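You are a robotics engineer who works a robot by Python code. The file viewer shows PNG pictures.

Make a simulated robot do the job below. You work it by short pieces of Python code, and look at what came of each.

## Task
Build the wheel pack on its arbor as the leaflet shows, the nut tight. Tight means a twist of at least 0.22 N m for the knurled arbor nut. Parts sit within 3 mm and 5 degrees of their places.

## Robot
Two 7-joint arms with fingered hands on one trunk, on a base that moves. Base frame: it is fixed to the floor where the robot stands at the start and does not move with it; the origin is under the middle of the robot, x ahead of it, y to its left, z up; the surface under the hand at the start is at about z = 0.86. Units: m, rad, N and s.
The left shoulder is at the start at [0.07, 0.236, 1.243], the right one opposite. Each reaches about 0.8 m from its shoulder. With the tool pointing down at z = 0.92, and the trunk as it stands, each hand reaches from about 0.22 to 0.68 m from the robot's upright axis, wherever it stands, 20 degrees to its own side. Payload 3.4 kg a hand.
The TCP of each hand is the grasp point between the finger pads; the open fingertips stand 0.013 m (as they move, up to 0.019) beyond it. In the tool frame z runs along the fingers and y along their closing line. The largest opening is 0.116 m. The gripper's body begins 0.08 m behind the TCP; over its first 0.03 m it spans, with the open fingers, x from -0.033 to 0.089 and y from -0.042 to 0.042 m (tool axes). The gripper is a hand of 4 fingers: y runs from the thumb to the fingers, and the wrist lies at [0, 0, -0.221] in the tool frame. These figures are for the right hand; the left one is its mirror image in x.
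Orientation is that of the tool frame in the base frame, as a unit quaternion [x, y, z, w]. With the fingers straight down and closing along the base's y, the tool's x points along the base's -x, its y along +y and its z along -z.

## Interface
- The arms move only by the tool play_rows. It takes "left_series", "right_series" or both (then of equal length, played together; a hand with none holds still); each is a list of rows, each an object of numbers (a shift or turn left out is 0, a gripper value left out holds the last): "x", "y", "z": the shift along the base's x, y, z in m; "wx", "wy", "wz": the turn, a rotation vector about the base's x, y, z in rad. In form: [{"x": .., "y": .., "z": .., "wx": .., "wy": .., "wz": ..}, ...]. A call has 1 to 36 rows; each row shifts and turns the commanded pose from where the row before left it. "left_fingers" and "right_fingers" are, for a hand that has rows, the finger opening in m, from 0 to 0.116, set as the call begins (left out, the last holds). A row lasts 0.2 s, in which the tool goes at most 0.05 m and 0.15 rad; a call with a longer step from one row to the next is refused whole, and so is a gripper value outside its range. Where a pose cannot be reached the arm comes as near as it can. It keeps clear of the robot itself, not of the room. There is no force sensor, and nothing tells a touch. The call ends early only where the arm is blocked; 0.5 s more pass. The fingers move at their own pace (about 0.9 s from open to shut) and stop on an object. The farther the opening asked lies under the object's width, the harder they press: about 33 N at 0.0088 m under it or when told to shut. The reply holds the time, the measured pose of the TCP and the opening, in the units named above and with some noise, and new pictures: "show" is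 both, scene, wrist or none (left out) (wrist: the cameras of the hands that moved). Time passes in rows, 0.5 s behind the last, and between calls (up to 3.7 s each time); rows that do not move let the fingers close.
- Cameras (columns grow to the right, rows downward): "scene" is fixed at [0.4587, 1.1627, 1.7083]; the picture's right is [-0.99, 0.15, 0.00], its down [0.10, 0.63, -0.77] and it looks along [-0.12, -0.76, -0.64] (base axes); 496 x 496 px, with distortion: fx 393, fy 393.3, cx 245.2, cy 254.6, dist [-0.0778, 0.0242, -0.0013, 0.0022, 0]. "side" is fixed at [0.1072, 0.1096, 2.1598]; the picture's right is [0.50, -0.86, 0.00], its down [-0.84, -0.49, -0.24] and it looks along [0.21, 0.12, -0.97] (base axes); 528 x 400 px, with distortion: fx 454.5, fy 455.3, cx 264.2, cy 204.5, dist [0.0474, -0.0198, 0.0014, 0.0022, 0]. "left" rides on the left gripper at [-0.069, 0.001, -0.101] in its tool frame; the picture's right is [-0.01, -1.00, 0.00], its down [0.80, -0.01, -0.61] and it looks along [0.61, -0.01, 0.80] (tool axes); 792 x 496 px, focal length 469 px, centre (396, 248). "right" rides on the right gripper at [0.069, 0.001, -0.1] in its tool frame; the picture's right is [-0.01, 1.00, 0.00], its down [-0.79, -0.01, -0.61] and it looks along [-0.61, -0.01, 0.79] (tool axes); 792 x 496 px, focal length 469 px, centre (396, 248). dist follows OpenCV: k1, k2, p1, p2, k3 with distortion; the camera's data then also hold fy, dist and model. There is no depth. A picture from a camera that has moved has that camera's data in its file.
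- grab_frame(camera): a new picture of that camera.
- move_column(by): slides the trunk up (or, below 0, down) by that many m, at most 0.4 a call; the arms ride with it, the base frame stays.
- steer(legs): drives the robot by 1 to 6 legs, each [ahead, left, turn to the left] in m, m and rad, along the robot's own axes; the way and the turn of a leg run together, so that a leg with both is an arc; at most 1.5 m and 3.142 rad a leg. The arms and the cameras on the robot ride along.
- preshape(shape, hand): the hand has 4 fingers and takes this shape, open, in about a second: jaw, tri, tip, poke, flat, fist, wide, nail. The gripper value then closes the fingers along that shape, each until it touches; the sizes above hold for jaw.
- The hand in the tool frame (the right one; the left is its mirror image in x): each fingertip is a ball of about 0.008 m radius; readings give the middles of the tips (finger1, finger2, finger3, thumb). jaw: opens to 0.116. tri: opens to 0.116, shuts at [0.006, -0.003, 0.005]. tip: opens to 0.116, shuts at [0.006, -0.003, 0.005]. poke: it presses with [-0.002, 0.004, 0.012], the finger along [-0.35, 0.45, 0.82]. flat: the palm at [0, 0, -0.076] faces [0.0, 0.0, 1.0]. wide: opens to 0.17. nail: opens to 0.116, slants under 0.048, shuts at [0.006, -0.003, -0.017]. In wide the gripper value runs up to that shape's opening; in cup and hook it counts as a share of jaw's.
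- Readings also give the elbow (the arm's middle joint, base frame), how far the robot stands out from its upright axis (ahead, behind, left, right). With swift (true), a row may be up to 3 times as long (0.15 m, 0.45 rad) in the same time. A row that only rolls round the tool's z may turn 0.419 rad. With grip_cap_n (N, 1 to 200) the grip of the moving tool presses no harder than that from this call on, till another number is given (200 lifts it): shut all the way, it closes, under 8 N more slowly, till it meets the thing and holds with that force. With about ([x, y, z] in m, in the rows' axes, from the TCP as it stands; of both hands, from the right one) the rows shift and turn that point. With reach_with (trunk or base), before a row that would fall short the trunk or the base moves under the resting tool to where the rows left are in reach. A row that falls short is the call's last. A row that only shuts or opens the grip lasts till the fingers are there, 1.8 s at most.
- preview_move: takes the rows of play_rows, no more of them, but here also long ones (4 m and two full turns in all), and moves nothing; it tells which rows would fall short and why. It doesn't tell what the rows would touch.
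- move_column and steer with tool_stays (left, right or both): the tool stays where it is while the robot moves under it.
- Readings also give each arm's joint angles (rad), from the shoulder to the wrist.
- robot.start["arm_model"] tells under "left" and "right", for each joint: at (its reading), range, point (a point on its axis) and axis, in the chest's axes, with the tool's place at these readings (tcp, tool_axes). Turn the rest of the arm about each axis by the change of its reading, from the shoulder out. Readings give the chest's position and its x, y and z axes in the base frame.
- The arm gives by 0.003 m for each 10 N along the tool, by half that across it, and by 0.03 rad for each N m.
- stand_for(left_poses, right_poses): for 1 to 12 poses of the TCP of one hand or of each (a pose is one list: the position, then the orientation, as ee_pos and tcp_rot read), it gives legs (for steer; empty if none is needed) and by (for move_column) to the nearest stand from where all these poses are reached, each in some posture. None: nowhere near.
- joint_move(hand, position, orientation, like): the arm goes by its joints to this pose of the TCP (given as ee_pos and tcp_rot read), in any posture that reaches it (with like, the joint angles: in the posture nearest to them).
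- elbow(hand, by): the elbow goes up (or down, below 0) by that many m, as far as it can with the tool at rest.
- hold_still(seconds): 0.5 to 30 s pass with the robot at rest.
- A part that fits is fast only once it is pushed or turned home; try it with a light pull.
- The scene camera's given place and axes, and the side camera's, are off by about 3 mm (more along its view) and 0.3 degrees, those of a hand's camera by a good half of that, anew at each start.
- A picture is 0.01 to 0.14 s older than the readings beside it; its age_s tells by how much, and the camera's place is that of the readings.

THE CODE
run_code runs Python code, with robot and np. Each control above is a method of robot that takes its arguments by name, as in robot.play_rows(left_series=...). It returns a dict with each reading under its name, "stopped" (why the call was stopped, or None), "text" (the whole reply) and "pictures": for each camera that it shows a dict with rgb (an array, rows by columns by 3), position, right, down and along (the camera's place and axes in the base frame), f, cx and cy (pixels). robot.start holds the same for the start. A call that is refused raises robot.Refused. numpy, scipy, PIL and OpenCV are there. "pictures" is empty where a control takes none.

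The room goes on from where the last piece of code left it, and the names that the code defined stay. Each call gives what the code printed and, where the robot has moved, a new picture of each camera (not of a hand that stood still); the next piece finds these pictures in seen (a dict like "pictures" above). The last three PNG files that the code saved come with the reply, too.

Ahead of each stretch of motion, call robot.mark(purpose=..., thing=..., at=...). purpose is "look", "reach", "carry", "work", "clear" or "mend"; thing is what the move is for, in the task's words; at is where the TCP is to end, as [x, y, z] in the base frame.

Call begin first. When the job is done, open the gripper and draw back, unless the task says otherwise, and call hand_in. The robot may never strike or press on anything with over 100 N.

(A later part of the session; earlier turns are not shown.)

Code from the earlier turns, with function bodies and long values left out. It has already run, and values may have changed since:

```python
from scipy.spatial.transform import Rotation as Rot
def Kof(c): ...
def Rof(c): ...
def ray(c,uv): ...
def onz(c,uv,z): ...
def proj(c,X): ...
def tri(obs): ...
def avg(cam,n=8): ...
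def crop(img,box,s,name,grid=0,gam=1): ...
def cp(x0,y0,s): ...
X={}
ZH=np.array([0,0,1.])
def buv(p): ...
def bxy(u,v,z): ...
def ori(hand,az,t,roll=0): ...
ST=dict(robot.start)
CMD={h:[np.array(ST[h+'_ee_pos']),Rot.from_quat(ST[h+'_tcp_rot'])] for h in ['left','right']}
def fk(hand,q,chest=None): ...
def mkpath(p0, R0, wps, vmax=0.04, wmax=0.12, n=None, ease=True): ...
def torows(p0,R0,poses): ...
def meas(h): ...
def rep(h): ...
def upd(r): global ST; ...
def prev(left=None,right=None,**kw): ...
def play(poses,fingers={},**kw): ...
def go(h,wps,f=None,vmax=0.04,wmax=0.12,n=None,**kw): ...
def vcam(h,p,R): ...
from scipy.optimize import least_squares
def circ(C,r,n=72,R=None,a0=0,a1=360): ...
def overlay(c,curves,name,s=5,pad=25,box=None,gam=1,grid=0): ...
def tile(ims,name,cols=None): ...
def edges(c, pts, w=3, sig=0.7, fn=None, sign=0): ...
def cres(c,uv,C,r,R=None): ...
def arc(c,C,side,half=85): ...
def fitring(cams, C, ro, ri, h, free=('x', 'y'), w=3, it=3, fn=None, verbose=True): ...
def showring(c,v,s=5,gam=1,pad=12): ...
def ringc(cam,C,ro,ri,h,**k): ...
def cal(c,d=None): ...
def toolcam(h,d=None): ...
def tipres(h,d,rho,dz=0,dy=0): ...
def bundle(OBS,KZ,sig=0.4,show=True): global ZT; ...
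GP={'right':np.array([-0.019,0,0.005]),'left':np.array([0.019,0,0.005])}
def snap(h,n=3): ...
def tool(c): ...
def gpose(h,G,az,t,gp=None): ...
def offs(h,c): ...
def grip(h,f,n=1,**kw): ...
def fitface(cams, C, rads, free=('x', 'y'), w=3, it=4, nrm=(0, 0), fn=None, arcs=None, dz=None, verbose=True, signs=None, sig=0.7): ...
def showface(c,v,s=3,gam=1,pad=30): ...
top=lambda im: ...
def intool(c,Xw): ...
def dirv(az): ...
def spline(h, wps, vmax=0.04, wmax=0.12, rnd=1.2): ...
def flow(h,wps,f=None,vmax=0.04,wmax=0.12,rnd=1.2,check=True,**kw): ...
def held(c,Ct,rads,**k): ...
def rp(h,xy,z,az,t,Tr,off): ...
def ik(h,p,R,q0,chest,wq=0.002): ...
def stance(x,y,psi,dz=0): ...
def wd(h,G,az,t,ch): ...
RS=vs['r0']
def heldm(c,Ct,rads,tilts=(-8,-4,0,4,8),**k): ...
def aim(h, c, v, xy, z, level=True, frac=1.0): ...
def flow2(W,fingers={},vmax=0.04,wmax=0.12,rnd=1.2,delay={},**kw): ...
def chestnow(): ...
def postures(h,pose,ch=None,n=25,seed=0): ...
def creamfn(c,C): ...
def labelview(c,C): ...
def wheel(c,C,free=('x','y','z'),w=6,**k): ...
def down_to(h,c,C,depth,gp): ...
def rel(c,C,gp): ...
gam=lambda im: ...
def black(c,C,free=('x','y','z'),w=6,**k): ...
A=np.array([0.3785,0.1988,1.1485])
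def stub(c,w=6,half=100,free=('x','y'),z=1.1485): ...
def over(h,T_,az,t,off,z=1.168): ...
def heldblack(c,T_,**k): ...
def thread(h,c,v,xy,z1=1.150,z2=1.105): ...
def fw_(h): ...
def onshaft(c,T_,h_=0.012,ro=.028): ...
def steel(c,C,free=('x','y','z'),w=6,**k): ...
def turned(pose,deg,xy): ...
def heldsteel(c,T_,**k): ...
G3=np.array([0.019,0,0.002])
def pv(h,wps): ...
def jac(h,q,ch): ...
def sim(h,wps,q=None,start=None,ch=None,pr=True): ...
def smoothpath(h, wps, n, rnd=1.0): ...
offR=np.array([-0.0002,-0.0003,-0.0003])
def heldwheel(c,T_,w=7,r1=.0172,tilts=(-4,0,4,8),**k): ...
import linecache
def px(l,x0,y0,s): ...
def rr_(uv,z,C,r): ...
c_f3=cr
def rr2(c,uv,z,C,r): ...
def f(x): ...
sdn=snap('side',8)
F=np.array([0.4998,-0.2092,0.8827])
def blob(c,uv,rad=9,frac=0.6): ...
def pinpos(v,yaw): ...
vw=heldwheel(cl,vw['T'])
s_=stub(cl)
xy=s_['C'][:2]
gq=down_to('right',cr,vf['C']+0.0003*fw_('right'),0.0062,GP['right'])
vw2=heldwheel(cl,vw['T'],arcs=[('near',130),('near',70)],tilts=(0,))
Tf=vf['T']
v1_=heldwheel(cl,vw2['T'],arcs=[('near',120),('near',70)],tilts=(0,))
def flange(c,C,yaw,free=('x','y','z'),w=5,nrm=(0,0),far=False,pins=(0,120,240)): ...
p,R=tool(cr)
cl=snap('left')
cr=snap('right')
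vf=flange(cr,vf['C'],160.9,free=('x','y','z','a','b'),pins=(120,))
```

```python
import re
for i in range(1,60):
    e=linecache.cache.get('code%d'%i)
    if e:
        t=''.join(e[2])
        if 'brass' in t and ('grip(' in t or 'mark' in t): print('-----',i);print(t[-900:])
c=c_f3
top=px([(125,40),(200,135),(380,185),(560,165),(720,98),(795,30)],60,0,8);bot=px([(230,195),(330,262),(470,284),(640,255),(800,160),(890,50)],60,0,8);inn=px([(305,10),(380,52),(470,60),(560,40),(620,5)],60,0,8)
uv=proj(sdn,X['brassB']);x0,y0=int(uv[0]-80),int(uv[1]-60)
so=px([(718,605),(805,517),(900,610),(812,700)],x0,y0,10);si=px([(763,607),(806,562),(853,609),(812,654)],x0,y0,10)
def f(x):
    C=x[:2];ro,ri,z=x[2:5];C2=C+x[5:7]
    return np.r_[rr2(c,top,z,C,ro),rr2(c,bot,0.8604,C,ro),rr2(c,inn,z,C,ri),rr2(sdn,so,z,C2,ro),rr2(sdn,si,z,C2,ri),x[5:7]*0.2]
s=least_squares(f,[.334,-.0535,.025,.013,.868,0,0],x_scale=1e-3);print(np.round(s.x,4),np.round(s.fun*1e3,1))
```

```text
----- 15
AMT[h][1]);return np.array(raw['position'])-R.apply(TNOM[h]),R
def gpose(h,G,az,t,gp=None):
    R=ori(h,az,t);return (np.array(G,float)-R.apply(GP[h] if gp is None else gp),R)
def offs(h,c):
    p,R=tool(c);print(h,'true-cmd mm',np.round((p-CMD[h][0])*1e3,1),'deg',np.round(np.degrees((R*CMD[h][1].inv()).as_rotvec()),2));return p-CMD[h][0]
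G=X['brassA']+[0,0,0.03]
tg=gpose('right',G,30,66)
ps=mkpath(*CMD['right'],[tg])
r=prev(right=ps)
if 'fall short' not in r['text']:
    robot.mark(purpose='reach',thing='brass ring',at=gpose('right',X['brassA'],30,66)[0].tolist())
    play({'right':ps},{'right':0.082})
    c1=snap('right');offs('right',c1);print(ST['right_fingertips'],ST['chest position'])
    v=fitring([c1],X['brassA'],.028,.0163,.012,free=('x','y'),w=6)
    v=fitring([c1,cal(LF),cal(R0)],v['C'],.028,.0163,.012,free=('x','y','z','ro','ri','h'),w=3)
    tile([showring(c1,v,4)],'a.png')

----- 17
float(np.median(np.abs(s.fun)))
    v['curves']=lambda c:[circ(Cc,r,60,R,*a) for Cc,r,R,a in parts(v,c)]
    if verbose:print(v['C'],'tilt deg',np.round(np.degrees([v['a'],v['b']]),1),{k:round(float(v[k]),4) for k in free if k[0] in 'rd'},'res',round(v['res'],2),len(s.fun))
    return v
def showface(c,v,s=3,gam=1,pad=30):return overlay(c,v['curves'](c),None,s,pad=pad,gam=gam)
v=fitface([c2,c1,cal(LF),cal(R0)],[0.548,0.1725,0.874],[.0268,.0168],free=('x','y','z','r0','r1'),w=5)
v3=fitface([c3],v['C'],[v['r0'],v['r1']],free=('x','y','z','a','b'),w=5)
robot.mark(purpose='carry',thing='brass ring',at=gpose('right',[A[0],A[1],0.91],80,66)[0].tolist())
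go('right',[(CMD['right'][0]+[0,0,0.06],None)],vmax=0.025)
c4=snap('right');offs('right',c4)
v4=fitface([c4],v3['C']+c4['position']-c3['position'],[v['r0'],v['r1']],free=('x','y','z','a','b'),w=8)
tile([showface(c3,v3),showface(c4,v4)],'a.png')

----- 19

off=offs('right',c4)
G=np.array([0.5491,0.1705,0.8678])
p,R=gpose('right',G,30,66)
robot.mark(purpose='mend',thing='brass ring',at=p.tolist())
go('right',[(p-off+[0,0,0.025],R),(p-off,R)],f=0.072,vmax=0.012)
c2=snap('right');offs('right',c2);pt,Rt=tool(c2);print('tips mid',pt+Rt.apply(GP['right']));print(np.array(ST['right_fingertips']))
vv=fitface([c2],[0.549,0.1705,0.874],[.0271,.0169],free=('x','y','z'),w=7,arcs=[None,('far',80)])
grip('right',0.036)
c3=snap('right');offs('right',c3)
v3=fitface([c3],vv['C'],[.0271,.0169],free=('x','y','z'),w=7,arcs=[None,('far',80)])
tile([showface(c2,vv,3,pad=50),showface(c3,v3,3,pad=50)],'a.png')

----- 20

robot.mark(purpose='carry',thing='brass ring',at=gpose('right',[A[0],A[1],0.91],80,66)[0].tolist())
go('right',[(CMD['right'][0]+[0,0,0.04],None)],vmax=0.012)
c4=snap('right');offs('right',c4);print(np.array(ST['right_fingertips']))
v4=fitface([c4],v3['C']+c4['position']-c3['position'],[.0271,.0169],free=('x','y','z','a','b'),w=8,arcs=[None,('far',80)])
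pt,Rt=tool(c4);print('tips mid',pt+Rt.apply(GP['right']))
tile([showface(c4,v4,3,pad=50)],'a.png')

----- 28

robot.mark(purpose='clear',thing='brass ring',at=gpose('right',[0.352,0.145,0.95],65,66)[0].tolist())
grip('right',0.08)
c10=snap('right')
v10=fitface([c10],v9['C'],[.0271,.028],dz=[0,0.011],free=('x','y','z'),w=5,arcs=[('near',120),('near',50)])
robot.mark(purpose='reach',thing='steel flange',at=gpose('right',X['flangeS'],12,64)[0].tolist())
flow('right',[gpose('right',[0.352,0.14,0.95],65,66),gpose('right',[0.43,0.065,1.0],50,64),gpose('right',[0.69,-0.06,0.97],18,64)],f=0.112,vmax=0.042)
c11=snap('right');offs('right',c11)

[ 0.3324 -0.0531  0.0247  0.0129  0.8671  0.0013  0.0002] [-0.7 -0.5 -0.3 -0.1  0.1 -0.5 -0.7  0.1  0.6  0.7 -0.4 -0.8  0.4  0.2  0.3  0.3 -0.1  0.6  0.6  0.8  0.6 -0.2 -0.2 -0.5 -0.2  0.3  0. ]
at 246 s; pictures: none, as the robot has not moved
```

```python
Tf=vf['T'];up=np.array([0,0,0.17])
ch=chestnow();ch2=(ch[0]+up,ch[1])
WS=np.array([0.333,-0.053,0.868]);NUT=np.array([0.2786,0.0999,0.8895]);G0=np.array([0,0,0.005])
print('right')
WR=[rp('right',[0.49,-0.05],1.15,112,62,Tf,offR),rp('right',[0.43,0.11],1.197,127,62,Tf,offR),rp('right',A,1.197,131.7,62,Tf,offR),rp('right',A,1.178,131.7,62,Tf,offR),rp('right',A,1.132,131.7,62,Tf,offR)]
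q,st=sim('right',WR,start=(CMD['right'][0]+up,CMD['right'][1]),ch=ch2)
for azw in (105,60,15):
    print('washer az',azw)
    W2=[gpose('right',[0.42,0.13,1.17],128,55),gpose('right',[0.38,0.0,1.08],(128+azw)/2,25,G0),gpose('right',WS+[0,0,0.05],azw,0,G0),gpose('right',WS,azw,0,G0),gpose('right',WS+[0.01,0.02,0.15],azw,0,G0),gpose('right',[0.37,0.09,1.18],azw,0,G0),gpose('right',[A[0],A[1],1.18],azw,0,G0),gpose('right',[A[0],A[1],1.139],azw,0,G0)]
    sim('right',W2,q=q,start=st,ch=ch2)
print('left')
for azn in (-60,-20,-100):
    WL=[gpose('left',[0.30,0.27,1.2],-60,35,G0),gpose('left',[0.25,0.17,1.05],azn,8,G0),gpose('left',NUT+[0,0,0.04],azn,0,G0),gpose('left',NUT+[0,0,-0.008],azn,0,G0),gpose('left',NUT+[0,0,0.27],azn,0,G0),gpose('left',[A[0],A[1],1.19],azn,0,G0),gpose('left',[A[0],A[1],1.16],azn,0,G0)]
    sim('left',WL,start=(CMD['left'][0]+up,CMD['left'][1]),ch=ch2);print()
```

```text
right
[ 0.488 -0.044  1.163] [ 0.05  1.02 -0.2   1.9   2.03 -1.26  0.24] err 0.0003 elbow [ 0.33 -0.42  1.27]
[0.427 0.116 1.21 ] [ 0.58  0.59 -0.63  1.84  1.78 -1.35  0.54] err 0.0002 elbow [ 0.4  -0.29  1.23]
[0.375 0.204 1.21 ] [ 0.7   0.33 -0.81  1.72  1.64 -1.3   0.61] err 0.0002 elbow [ 0.41 -0.21  1.22]
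[0.375 0.204 1.191] [ 0.67  0.33 -0.83  1.7   1.63 -1.29  0.57] err 0.0001 elbow [ 0.4  -0.22  1.22]
[0.375 0.204 1.145] [ 0.61  0.33 -0.85  1.62  1.62 -1.25  0.45] err 0.0001 elbow [ 0.39 -0.22  1.21]
washer az 105
[0.416 0.135 1.188] [ 0.65  0.55 -0.75  1.83  1.65 -1.35  0.61] err 0.0001 elbow [ 0.41 -0.27  1.23]
[ 0.381 -0.002  1.085] [ 0.42  0.97 -0.87  2.32  1.17 -1.33  1.  ] err 0.0002 elbow [ 0.37 -0.39  1.26]
[ 0.333 -0.053  0.923] [ 0.25  0.76 -1.22  2.09  0.49 -1.45  1.35] err 0.0002 elbow [ 0.33 -0.35  1.2 ]
[ 0.333 -0.053  0.873] [ 0.23  0.7  -1.25  1.91  0.44 -1.32  1.31] err 0.0001 elbow [ 0.32 -0.34  1.19]
[ 0.343 -0.033  1.023] [ 0.37  0.73 -1.11  2.31  0.66 -1.76  1.41] err 0.0002 elbow [ 0.35 -0.34  1.21]
[0.37  0.09  1.185] [ 1.06  0.3  -1.16  2.04  1.21 -1.99  1.69] err 0.0002 elbow [ 0.45 -0.18  1.29]
[0.378 0.199 1.185] [ 1.18 -0.04 -1.22  1.54  1.14 -1.91  1.57] err 0.0002 elbow [ 0.43 -0.09  1.32]
[0.378 0.199 1.144] [ 1.12 -0.02 -1.28  1.53  1.09 -1.83  1.55] err 0.0001 elbow [ 0.42 -0.1   1.3 ]
washer az 60
[0.416 0.135 1.188] [ 0.65  0.55 -0.75  1.83  1.65 -1.35  0.61] err 0.0001 elbow [ 0.41 -0.27  1.23]
[ 0.38  -0.002  1.085] [ 0.31  1.   -0.84  2.44  0.92 -1.28  1.46] err 0.0002 elbow [ 0.35 -0.4   1.26]
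[ 0.333 -0.053  0.923] [ 0.12  0.71 -1.07  2.09  0.43 -1.5   2.04] err 0.0001 elbow [ 0.3  -0.35  1.19]
[ 0.333 -0.053  0.873] [ 0.1   0.66 -1.1   1.91  0.38 -1.36  2.01] err 0.0001 elbow [ 0.3  -0.34  1.18]
[ 0.343 -0.033  1.023] [ 0.23  0.66 -0.97  2.31  0.57 -1.82  2.09] err 0.0002 elbow [ 0.33 -0.33  1.19]
[0.37  0.09  1.185] [ 1.06  0.3  -1.16  2.04  1.21 -1.99  2.48] err 0.0002 elbow [ 0.45 -0.18  1.29]
[0.378 0.199 1.185] [ 1.18 -0.04 -1.22  1.54  1.14 -1.9   2.36] err 0.0002 elbow [ 0.43 -0.09  1.32]
[0.378 0.199 1.144] [ 1.12 -0.02 -1.28  1.53  1.09 -1.83  2.34] err 0.0001 elbow [ 0.43 -0.1   1.3 ]
washer az 15
[0.416 0.135 1.188] [ 0.65  0.55 -0.75  1.83  1.65 -1.35  0.61] err 0.0001 elbow [ 0.41 -0.27  1.23]
[ 0.379 -0.002  1.085] [ 0.24  0.93 -0.86  2.5   0.64 -1.37  1.91] err 0.0066 elbow [ 0.34 -0.39  1.24]
[ 0.333 -0.053  0.923] [-0.04  0.63 -0.9   2.09  0.34 -1.55  2.7 ] err 0.0001 elbow [ 0.27 -0.35  1.18]
[ 0.333 -0.053  0.873] [-0.04  0.58 -0.93  1.91  0.3  -1.41  2.67] err 0.0001 elbow [ 0.26 -0.34  1.17]
[ 0.343 -0.033  1.023] [ 0.07  0.56 -0.83  2.31  0.45 -1.9   2.74] err 0.0002 elbow [ 0.29 -0.32  1.17]
[0.37  0.09  1.185] [ 0.89  0.32 -1.01  2.01  1.09 -1.99  2.98] err 0.0441 elbow [ 0.43 -0.2   1.26]
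[0.378 0.199 1.185] [ 1.03 -0.1  -1.07  1.5   0.95 -1.99  2.98] err 0.0168 elbow [ 0.41 -0.08  1.29]
[0.378 0.199 1.144] [ 0.89 -0.12 -1.06  1.53  0.79 -2.    2.98] err 0.0001 elbow [ 0.39 -0.09  1.26]
left
[0.299 0.272 1.204] [-0.74  1.55  0.63  2.38  1.89 -1.03  0.81] err 0.0002 elbow [-0.05  0.48  1.41]
[0.25  0.171 1.055] [-1.11  2.52  0.56  2.5   1.1  -0.68  2.03] err 0.0208 elbow [0.17 0.43 1.5 ]
[0.279 0.1   0.934] [-1.11  2.52  0.45  2.44  1.04 -0.53  2.  ] err 0.1619 elbow [0.17 0.43 1.49]
[0.279 0.1   0.886] [-1.11  2.57 -0.15  2.08 -2.06  0.78  3.  ] err 0.2027 elbow [0.17 0.44 1.49]
[0.279 0.1   1.164] [-0.59 -0.39 -0.92  2.49  2.28  1.99 -2.83] err 0.0534 elbow [-0.04  0.05  1.2 ]
[0.378 0.199 1.195] [-0.05 -0.39 -0.46  2.23  2.62  1.99 -2.83] err 0.098 elbow [0.08 0.11 1.17]
[0.378 0.199 1.165] [-0.04 -0.39 -0.42  2.16  2.65  1.99 -2.83] err 0.0797 elbow [0.09 0.12 1.17]

[0.299 0.272 1.204] [-0.74  1.55  0.63  2.38  1.89 -1.03  0.81] err 0.0002 elbow [-0.05  0.48  1.41]
[0.249 0.17  1.055] [-1.15  2.57  0.59  2.51  0.95 -0.78  2.89] err 0.0234 elbow [0.19 0.43 1.49]
[0.279 0.1   0.934] [-1.15  2.57  0.45  2.45  0.88 -0.53  2.89] err 0.1545 elbow [0.18 0.43 1.49]
[0.279 0.1   0.886] [-1.15  2.57  0.43  2.46  0.85 -0.57  2.89] err 0.1904 elbow [0.18 0.43 1.49]
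[0.279 0.1   1.164] [-1.15  2.57  1.16  2.46  1.66 -1.1   2.62] err 0.0362 elbow [0.19 0.42 1.5 ]
[0.378 0.199 1.195] [-1.15  2.57  1.14  2.04  1.82 -1.26  2.18] err 0.0013 elbow [0.19 0.42 1.5 ]
[0.378 0.199 1.165] [-1.15  2.57  1.05  2.06  1.77 -1.15  2.18] err 0.0064 elbow [0.19 0.42 1.5 ]

[0.299 0.272 1.204] [-0.74  1.55  0.63  2.38  1.89 -1.03  0.81] err 0.0002 elbow [-0.05  0.48  1.41]
[0.25  0.171 1.055] [-1.14  2.57  0.61  2.42  1.32 -0.68  1.17] err 0.0146 elbow [0.19 0.43 1.49]
[0.279 0.1   0.934] [-1.14  2.57  0.48  2.4   1.09 -0.52  1.29] err 0.1544 elbow [0.18 0.43 1.49]
[0.279 0.1   0.886] [-1.14  2.57  0.45  2.43  0.96 -0.57  1.4 ] err 0.1909 elbow [0.18 0.43 1.49]
[0.279 0.1   1.164] [-1.14  2.57  1.16  2.46  1.67 -1.1   1.22] err 0.0366 elbow [0.19 0.42 1.51]
[0.378 0.199 1.195] [-1.15  2.57  1.15  2.04  1.81 -1.26  0.78] err 0.0016 elbow [0.19 0.42 1.5 ]
[0.378 0.199 1.165] [-1.15  2.57  1.06  2.06  1.77 -1.16  0.79] err 0.006 elbow [0.19 0.42 1.5 ]
at 246 s; pictures: none, as the robot has not moved
```

```python
WL=[gpose('left',[0.30,0.35,1.19],-62,72,G3)]
sim('left',WL,start=(CMD['left'][0]+up,CMD['left'][1]),ch=ch2)
robot.mark(purpose='carry',thing='black flange (the trunk lifts it; the left hand clears the wheel)',at=WR[-1][0].tolist())
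z0=ST['chest position'][2]
r=upd(robot.move_column(by=0.17));print(r['text'])
for h in CMD: CMD[h][0]=CMD[h][0]+up;rep(h)
cr=snap('right');offs('right',cr);p,R=tool(cr);vf=flange(cr,p+R.apply(Tf),160.9,free=('x','y','z','a','b'),pins=(120,));rel(cr,vf['C'],GP['right'])
cl=snap('left');offs('left',cl)
```

```text
[0.302 0.346 1.209] [-1.13  1.49  0.72  1.88  2.8  -1.12 -0.28] err 0.0002 elbow [-0.07  0.47  1.39]
t: 248.5
left_ee_pos: [0.3821, 0.1942, 1.2861]
left_tcp_rot: [0.418, 0.727, -0.276, 0.469]
left_grip_width: 0.1358
left_shape: wide
left_fingertips: [[-0.0191, 0.0769, -0.0013], [0.0192, 0.0751, -0.0004], [0.0186, -0.0754, 0.0001], [-0.0191, -0.0756, -0.0018]]
left_joint angles: [-1.005, 1.826, 0.841, 2.274, 2.688, -0.543, 0.279]
left_elbow: [0.0076, 0.4937, 1.4472]
right_ee_pos: [0.5013, -0.2048, 1.0865]
right_tcp_rot: [0.568, 0.641, 0.342, -0.386]
right_grip_width: 0.0328
right_shape: jaw
right_fingertips: [[0.019, 0.0067, -0.0019], [-0.0191, 0.0288, 0.0051], [-0.0184, -0.0304, 0.0046], [0.0189, -0.015, 0.0012]]
right_joint angles: [-0.62, 0.958, 0.38, 1.695, 2.149, -1.326, -0.14]
right_elbow: [0.2372, -0.4536, 1.2793]
trunk travel left (down, up): [-0.92, 0.02]
robot x, y, heading: [0.0491, -0.031, 0.389]
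stands out: [0.476, 0.263, 0.565, 0.581]
chest position: [0.055, -0.0265, 1.4129]
chest axes: [[0.9244, 0.3813, -0.0019], [-0.3813, 0.9244, 0.0009], [0.0021, -0.0001, 1.0]]
left pos [0.3821 0.1942 1.2861] err mm [-0.4 -0.  -0.8] rot err deg [ 0.03  0.26 -0.12] grip 0.1358 q [-1.    1.83  0.84  2.27  2.69 -0.54  0.28] elbow [0.0076, 0.4937, 1.4472]
right pos [ 0.5013 -0.2048  1.0865] err mm [ 1.4 -1.4 -2.8] rot err deg [ 0.11  0.02 -0.09] grip 0.0328 q [-0.62  0.96  0.38  1.7   2.15 -1.33 -0.14] elbow [0.2372, -0.4536, 1.2793]
right true-cmd mm [ 1.5 -0.4 -3.2] deg [0.14 0.09 0.05]
[ 0.5016 -0.2099  1.0738] tilt deg [-0.6 -0.2] {} res 0.44 298
pins [[161.1914, 0.0388]] T [-0.0138 -0.0004  0.0004]
part rel. to pinch: fwd -1.6  y -0.4  up 6.8 mm
left true-cmd mm [ 0.2 -1.4 -0.3] deg [ 0.    0.18 -0.02]
at 248 s; pictures: scene, right, left, side
```

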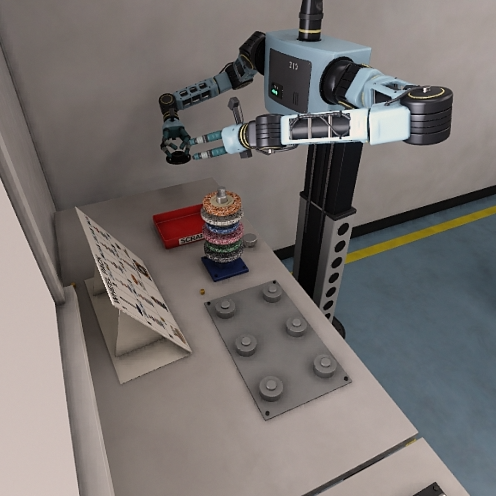

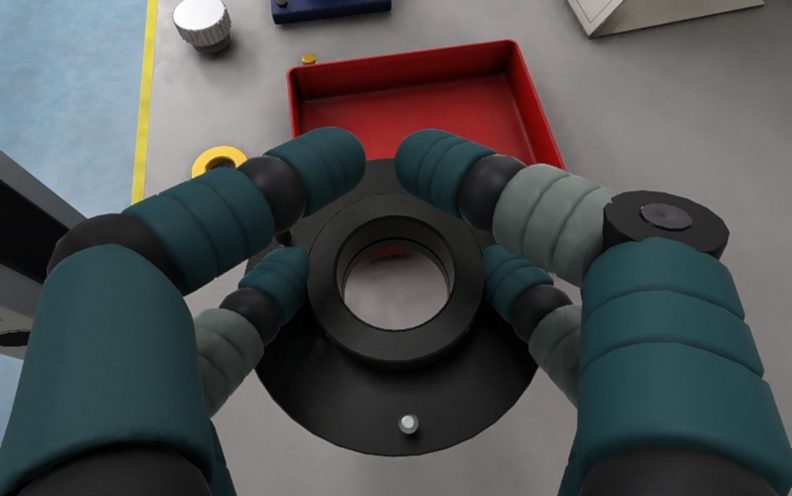

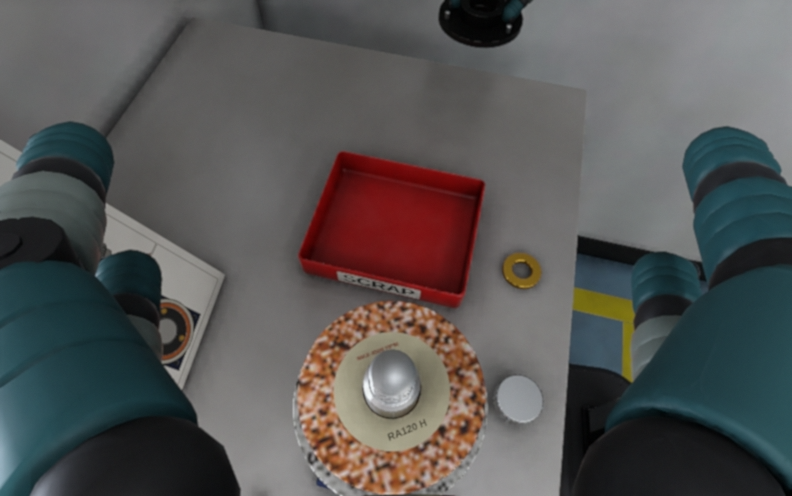

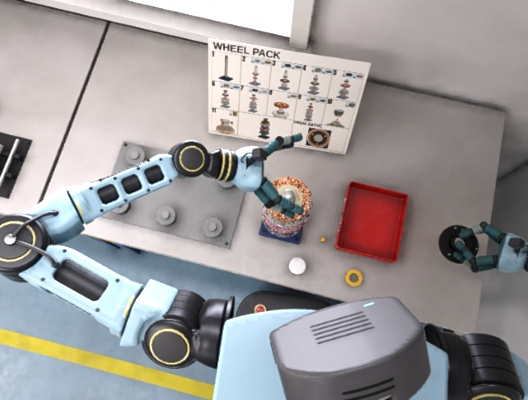

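```python
c_n1=cr;c_n2=cl
Tf=np.array([-0.0140,-0.0005,0.0006]);d=196.3-161.0
WR=[rp('right',[0.49,-0.05],1.155,112,62,Tf,offR),rp('right',[0.43,0.11],1.199,128,62,Tf,offR),rp('right',A,1.199,97+d,62,Tf,offR),rp('right',A,1.179,97+d,62,Tf,offR)]
WL=[gpose('left',[0.315,0.335,1.20],-62,63,G3)]
sim('left',WL)
if pv('right',WR+[rp('right',A,1.13,97+d,62,Tf,offR)]) and pv('left',WL):
    play({'right':smoothpath('right',WR,20),'left':spline('left',WL,0.03,0.11)})
    cr=snap('right');offs('right',cr);p,R=tool(cr);vf=flange(cr,p+R.apply(Tf),196.3,free=('x','y','z','a','b'),pins=(120,));rel(cr,vf['C'],GP['right'])
    s_=stub(cr,half=70)
    cl=snap('left');offs('left',cl)
    tile([overlay(cr,vf['curves'](cr)+s_['curves'](cr)+[circ(A,RS)],None,4,pad=10,gam=.6),overlay(cl,[circ(vf['C'],.0246),circ(vf['C']-ZH*.0138,.0461),circ(A,RS),pinpos(vf,vf['yaw'])],None,4,pad=30,gam=.6)],'a.png')
```

```text
[0.318 0.329 1.218] [-1.05  1.5   0.76  1.99  2.58 -1.04 -0.01] err 0.0002 elbow [-0.07  0.47  1.4 ]
right every row is in reach
left every row is in reach
right pos [0.3759 0.2059 1.1905] err mm [ 0.9  2.  -1.4] rot err deg [-0.19  0.14 -0.33] grip 0.0324 q [ 0.66  0.34 -0.82  1.71  1.64 -1.3   0.56] elbow [0.3995, -0.216, 1.2173]
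left pos [0.3171 0.3282 1.2186] err mm [-1.1 -0.8  0.8] rot err deg [-0.12  0.18 -0.1 ] grip 0.1358 q [-0.75  1.43  0.51  2.03  2.49 -1.06  0.07] elbow [-0.0747, 0.472, 1.3792]
right true-cmd mm [ 1.4  2.5 -2.9] deg [-0.19  0.1  -0.1 ]
[0.3802 0.2013 1.1764] tilt deg [ 0.1 -0.5] {} res 0.31 300
pins [[197.2928, 0.0388]] T [-0.0141 -0.0006  0.0005]
part rel. to pinch: fwd -1.7  y -0.6  up 6.5 mm
[0.3804 0.1992 1.1485] tilt deg [0. 0.] {} res 0.25 60
left true-cmd mm [-1.  -1.1  0.6] deg [ 0.03  0.21 -0.01]
at 254 s; pictures: scene, right, left, side
```

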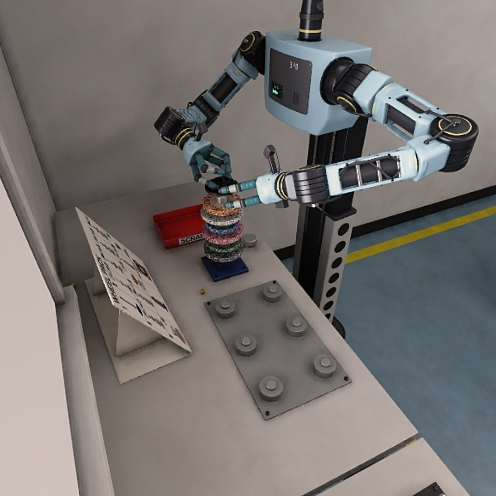

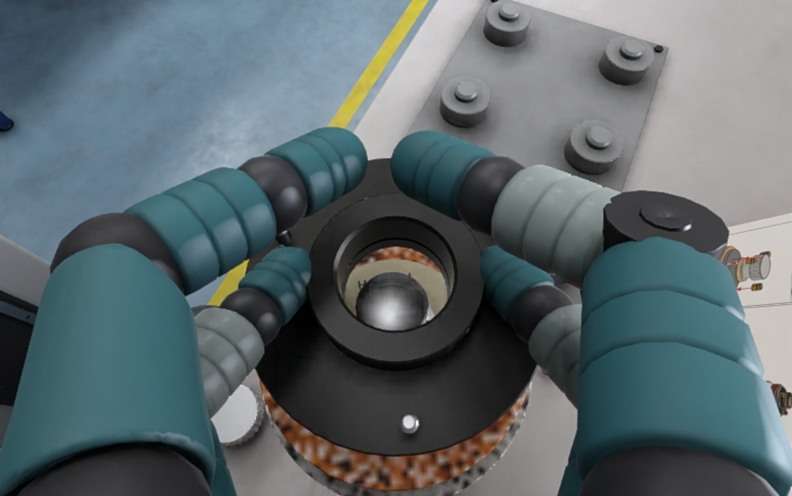

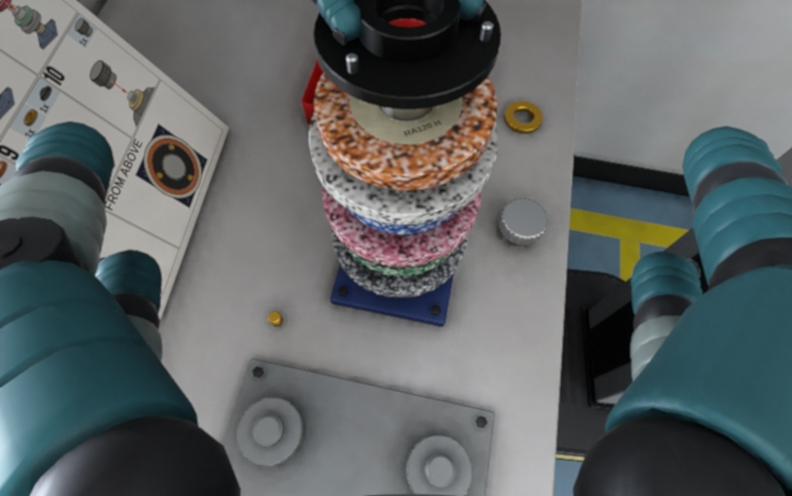

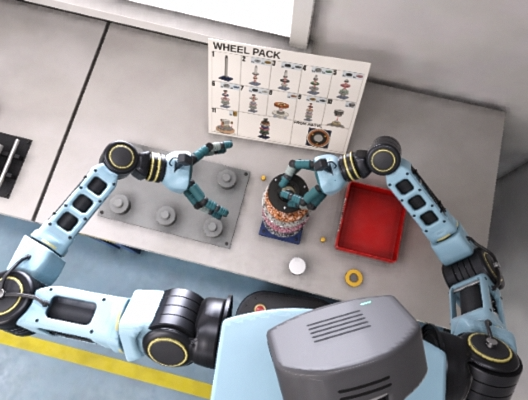

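```python
c_n3=cl
xy=s_['C'][:2]
W=[turned(aim('right',cr,vf,xy,z,level=False),-0.7,xy) for z in (1.172,1.153)]
play({'right':mkpath(*CMD['right'],W,vmax=0.008,wmax=0.03)})
cr=snap('right');p,R=tool(cr);vf=flange(cr,p+R.apply(Tf),196.3,free=('x','y','z','a','b'),pins=(120,));s_=stub(cr,half=100)
print(np.array(ST['right_fingertips']))
tile([overlay(cr,vf['curves'](cr)+s_['curves'](cr)+[circ(A,RS)],None,4,pad=10,gam=.6)],'a1.png')
xy=s_['C'][:2]
assert np.linalg.norm(xy-vf['C'][:2])<0.0025 and s_['res']<0.5 and np.linalg.norm(vf['T']-Tf)<0.002
play({'right':mkpath(*CMD['right'],[aim('right',cr,vf,xy,z,level=False) for z in (1.149,1.1315)],vmax=0.006,wmax=0.03)})
cr=snap('right');p,R=tool(cr);vf=flange(cr,p+R.apply(Tf),196.3,free=('x','y','z','a','b'),pins=(120,))
cl=snap('left')
tile([overlay(cr,vf['curves'](cr),None,4,pad=10,gam=.6),crop(cl,(300,0,520,200),4,None,gam=.6)],'b1.png')
```

```text
right pos [0.376  0.2028 1.1685] err mm [ 0.7  1.  -0.1] rot err deg [0.33 0.32 0.08] grip 0.0324 q [ 0.61  0.35 -0.82  1.69  1.63 -1.27  0.5 ] elbow [0.3893, -0.2219, 1.2087]
[0.3797 0.1976 1.1557] tilt deg [ 1.  -0.3] {} res 0.28 300
pins [[196.7889, 0.0387]] T [-0.0141 -0.0006  0.0003]
[0.3793 0.1984 1.1485] tilt deg [0. 0.] {} res 0.29 60
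[[ 0.019   0.0067 -0.0019]
 [-0.0191  0.0288  0.0051]
 [-0.0184 -0.0304  0.0046]
 [ 0.0189 -0.014   0.0009]]
right pos [0.3755 0.2031 1.1462] err mm [0.6 0.5 1.8] rot err deg [ 0.32  0.21 -0.09] grip 0.0324 q [ 0.58  0.35 -0.83  1.65  1.62 -1.26  0.44] elbow [0.385, -0.2238, 1.2034]
[0.3778 0.1984 1.1324] tilt deg [-0.4  0.8] {} res 0.48 297
pins [[196.4627, 0.0389]] T [-0.014  -0.0002  0.0005]
at 257 s; pictures: scene, right, side, a1.png
```

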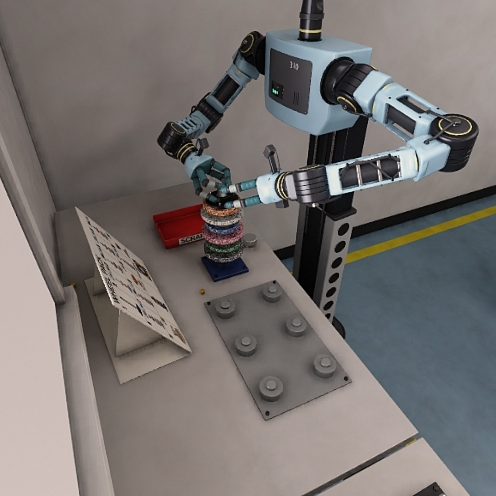

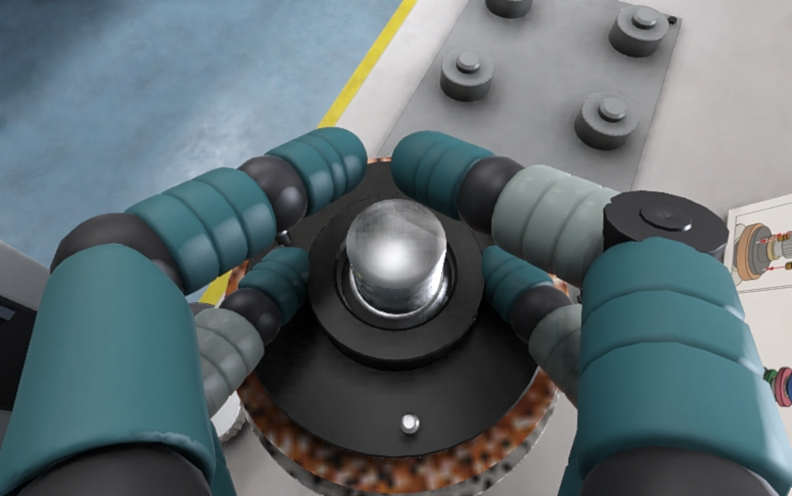

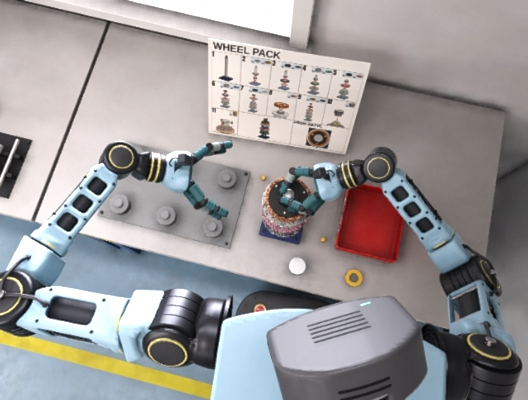

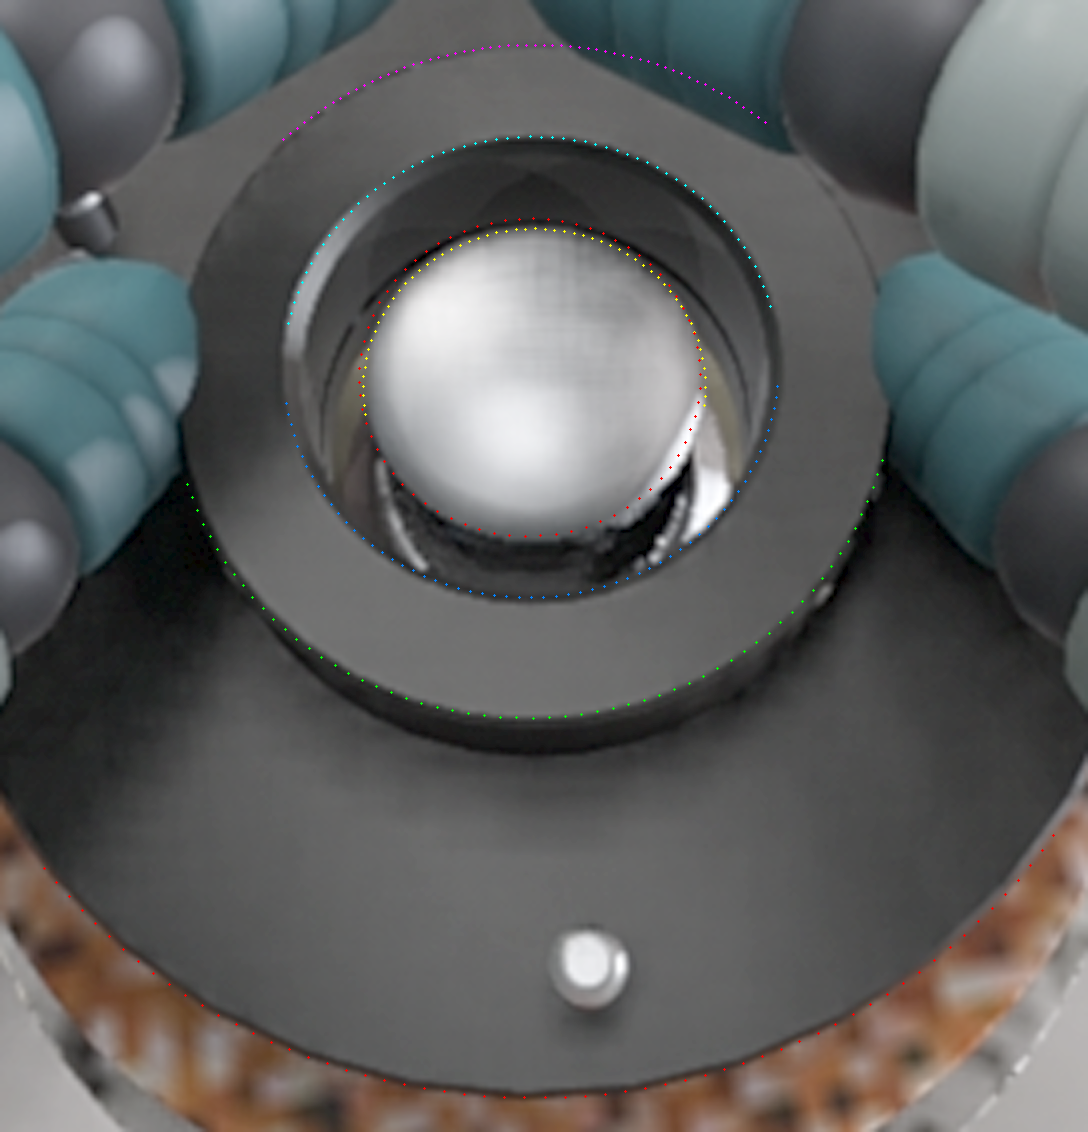

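```python
play({'right':[(CMD['right'][0]-[0,0,0.0013],CMD['right'][1])]})
robot.mark(purpose='clear',thing='black flange',at=gpose('right',[0.42,0.13,1.17],128,55)[0].tolist())
grip('right',0.066,n=2)
cr=snap('right');vf=flange(cr,vf['C'],196.3,free=('x','y','z','a','b'),far=True)
cl=snap('left');c_n4=cl;c_n5=cr
vf2=fitface([cl],vf['C'],[.0461,.0246],dz=[.0138,0],arcs=[('near',100),('near',80)],fn=gam,free=('x','y','z'),w=5)
tile([overlay(cr,vf['curves'](cr)+[pinpos(vf,vf['yaw'])],None,3,pad=10,gam=.6),overlay(cl,vf2['curves'](cl),None,4,pad=50,gam=.6)],'b2.png')
```

```text
right pos [0.3756 0.2031 1.1459] err mm [0.7 0.5 2.8] rot err deg [ 0.32  0.21 -0.09] grip 0.0324 q [ 0.58  0.34 -0.83  1.64  1.62 -1.26  0.44] elbow [0.3812, -0.2209, 1.2053]
right pos [0.3766 0.2022 1.1428] err mm [ 1.7 -0.4 -0.3] rot err deg [ 0.26  0.07 -0.07] grip 0.0667 q [ 0.58  0.35 -0.83  1.64  1.62 -1.26  0.44] elbow [0.3866, -0.2243, 1.2038]
[[ 0.0185  0.0404  0.0041]
 [-0.0189  0.0415  0.0053]
 [-0.0191 -0.0457  0.0051]
 [ 0.0189 -0.0414  0.0038]]
[0.3789 0.1984 1.1323] tilt deg [0.1 0.4] {} res 0.49 360
pins [[195.8442, 0.0388], [196.3082, 0.0387], [196.2838, 0.0391]] T [-0.0119 -0.0005  0.0004]
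[0.3797 0.1963 1.1274] tilt deg [0. 0.] {} res 0.51 120
at 259 s; pictures: scene, right, side
```

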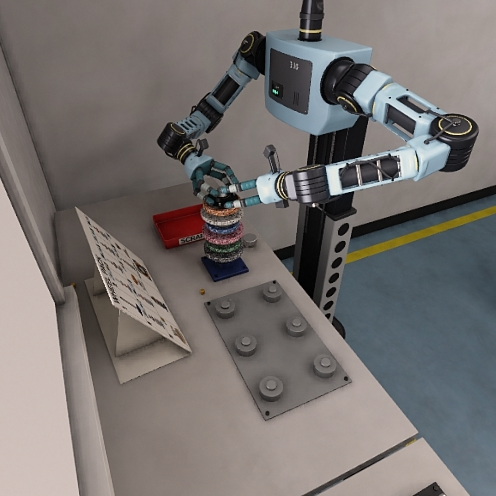

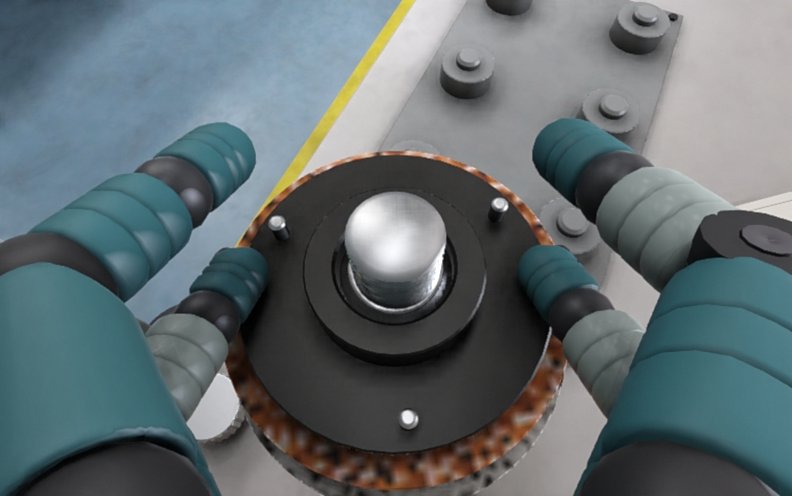

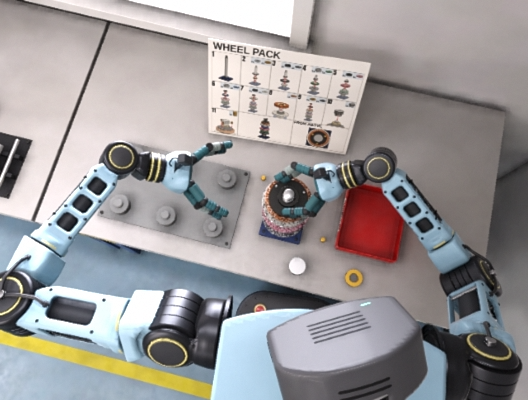

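```python
YAW=196.1
WR=[gpose('right',[0.405,0.16,1.165],132,60),gpose('right',[0.39,0.04,1.11],155,28,G0),gpose('right',WS+[0.005,0.01,0.10],188,2,G0),gpose('right',WS+[0,0,0.025],192,0,G0)]
WB=[gpose('right',WS,192,0,G0),gpose('right',WS+[0.01,0.02,0.15],192,0,G0),gpose('right',[0.37,0.09,1.18],192,0,G0),gpose('right',[A[0],A[1],1.18],192,0,G0),gpose('right',[A[0],A[1],1.139],192,0,G0)]
sim('right',WR+WB)
if pv('right',WR+WB):
    robot.mark(purpose='reach',thing='brass washer',at=WB[0][0].tolist())
    ps=spline('right',WR,0.035,0.11,0.9)
    play({'right':ps[:4]+ps[4:]},{'right':0.06})
    cr=snap('right');offs('right',cr);c_ws=cr
    uv=proj(cr,WS);crop(cr,(uv[0]-150,uv[1]-130,uv[0]+150,uv[1]+130),4,'a.png',grid=20,gam=0.7)
```

```text
[0.402 0.164 1.184] [ 0.64  0.45 -0.76  1.73  1.69 -1.36  0.51] err 0.0001 elbow [ 0.4  -0.25  1.22]
[0.392 0.039 1.114] [ 0.72  0.68 -0.95  1.98  1.45 -1.65  0.36] err 0.0001 elbow [ 0.42 -0.3   1.25]
[ 0.338 -0.043  0.973] [ 0.55  0.82 -1.39  2.2   0.71 -1.49  0.03] err 0.0002 elbow [ 0.38 -0.34  1.24]
[ 0.333 -0.053  0.898] [ 0.47  0.78 -1.49  2.    0.55 -1.3  -0.04] err 0.0002 elbow [ 0.37 -0.34  1.22]
[ 0.333 -0.053  0.873] [ 0.45  0.74 -1.51  1.91  0.52 -1.24 -0.06] err 0.0001 elbow [ 0.36 -0.33  1.22]
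[ 0.343 -0.033  1.023] [ 0.62  0.81 -1.35  2.32  0.77 -1.63  0.02] err 0.0002 elbow [ 0.39 -0.33  1.25]
[0.37  0.09  1.185] [ 1.05  0.31 -1.15  2.06  1.21 -1.99  0.18] err 0.0002 elbow [ 0.45 -0.18  1.29]
[0.378 0.199 1.185] [ 1.17 -0.03 -1.22  1.57  1.14 -1.91  0.06] err 0.0002 elbow [ 0.43 -0.09  1.32]
[0.378 0.199 1.144] [ 1.11 -0.01 -1.28  1.55  1.09 -1.83  0.04] err 0.0001 elbow [ 0.43 -0.1   1.3 ]
right every row is in reach
right pos [ 0.3324 -0.0519  0.8989] err mm [-0.6  1.1  0.9] rot err deg [ 0.2   0.25 -0.07] grip 0.0595 q [ 0.47  0.78 -1.48  2.02  0.55 -1.31 -0.04] elbow [0.3663, -0.3383, 1.2252]
right true-cmd mm [-0.6 -0.6  1.3] deg [-0.02  0.16 -0.11]
at 264 s; pictures: scene, right, side, a.png
```

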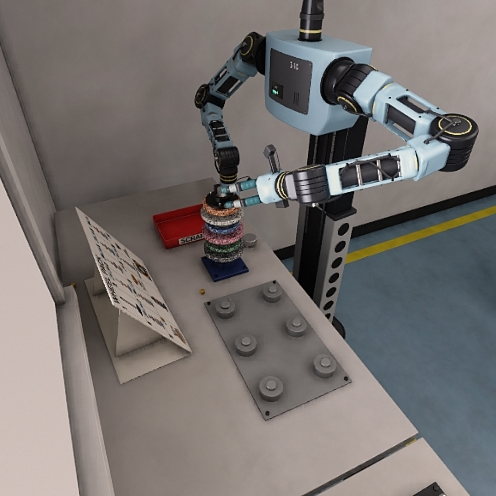

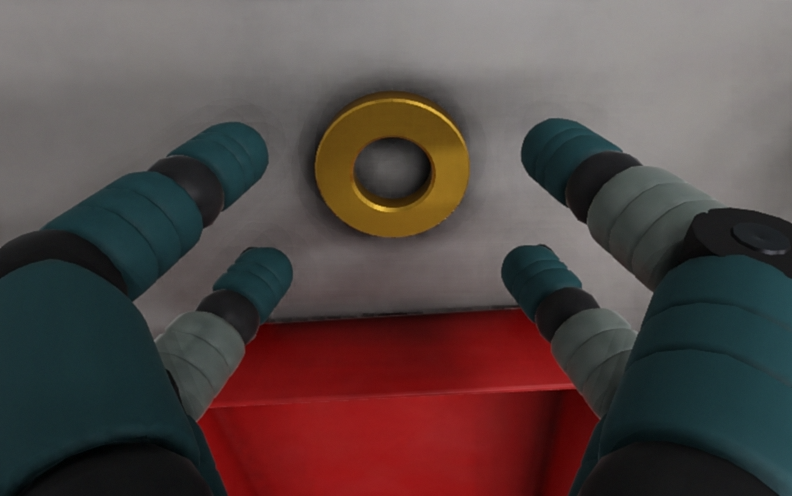

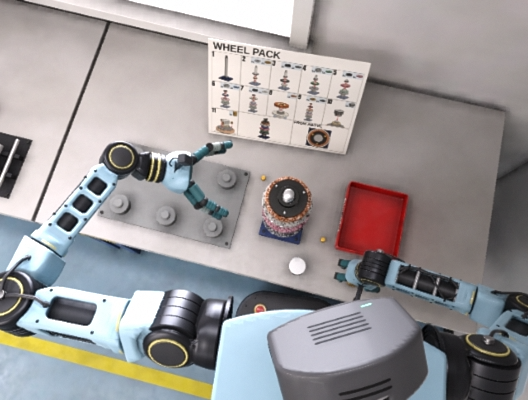

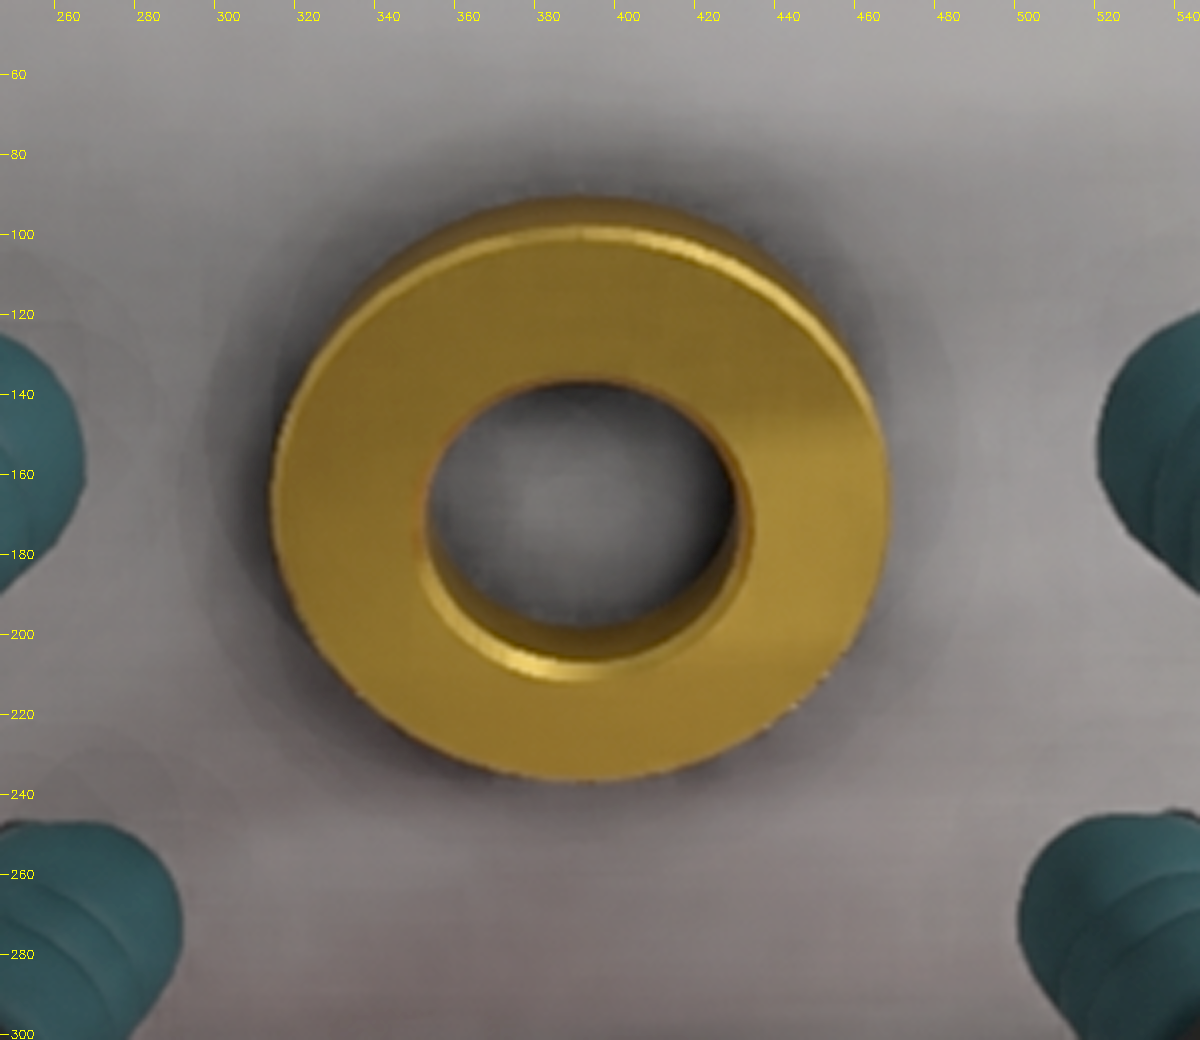

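```python
yel=lambda im:(im[...,0]+im[...,1])/2-im[...,2]
def washer(c,C,free=('x','y','z'),w=5,nrm=(0,0),r0=.025,r1=.0124,h=.0065,**k):
    v=fitface([c],C,[r0,r1,r0,r1],dz=[.0007,.0008,h,h],arcs=[('far',95),('near',75),('near',55),('far',55)],fn=yel,free=free,w=w,nrm=nrm,**k)
    v['T']=intool(c,v['C']);print('T',v['T']);return v
vs=washer(cr,WS)
vs2=washer(cr,vs['C'],free=('x','y','z','r1','r3','d2','d3'))
for c in (c_n2,c_n3,c_n4): washer(c,vs['C'],free=('x','y'),w=4)
vj=fitface([cr,c_n2,c_n3,c_n4],vs['C'],[.025,.0124,.025],dz=[.0007,.0008,.0065],arcs=[('far',95),('near',75),('near',55)],fn=yel,free=('x','y','z','r0','r1','d2'),w=4)
tile([showface(cr,vs2,5)],'a.png')
```

```text
[ 0.3368 -0.0539  0.863 ] tilt deg [0. 0.] {} res 0.36 240
T [-0.0043 -0.0012  0.0363]
[ 0.3374 -0.0538  0.862 ] tilt deg [0. 0.] {'r1': 0.013, 'r3': 0.0129, 'd2': 0.0074, 'd3': 0.007} res 0.03 240
T [-0.0049 -0.0012  0.0373]
[ 0.3352 -0.0561  0.863 ] tilt deg [0. 0.] {} res 0.53 240
T [ 0.3103 -0.1619  0.3481]
[ 0.3345 -0.0564  0.863 ] tilt deg [0. 0.] {} res 0.54 240
T [ 0.1585 -0.164   0.4714]
[ 0.3358 -0.0574  0.863 ] tilt deg [0. 0.] {} res 0.55 240
T [ 0.1591 -0.1636  0.4725]
[ 0.3358 -0.054   0.8643] tilt deg [0. 0.] {'r0': 0.0246, 'r1': 0.0125, 'd2': 0.0033} res 0.48 720
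at 264 s; pictures: a.png
```

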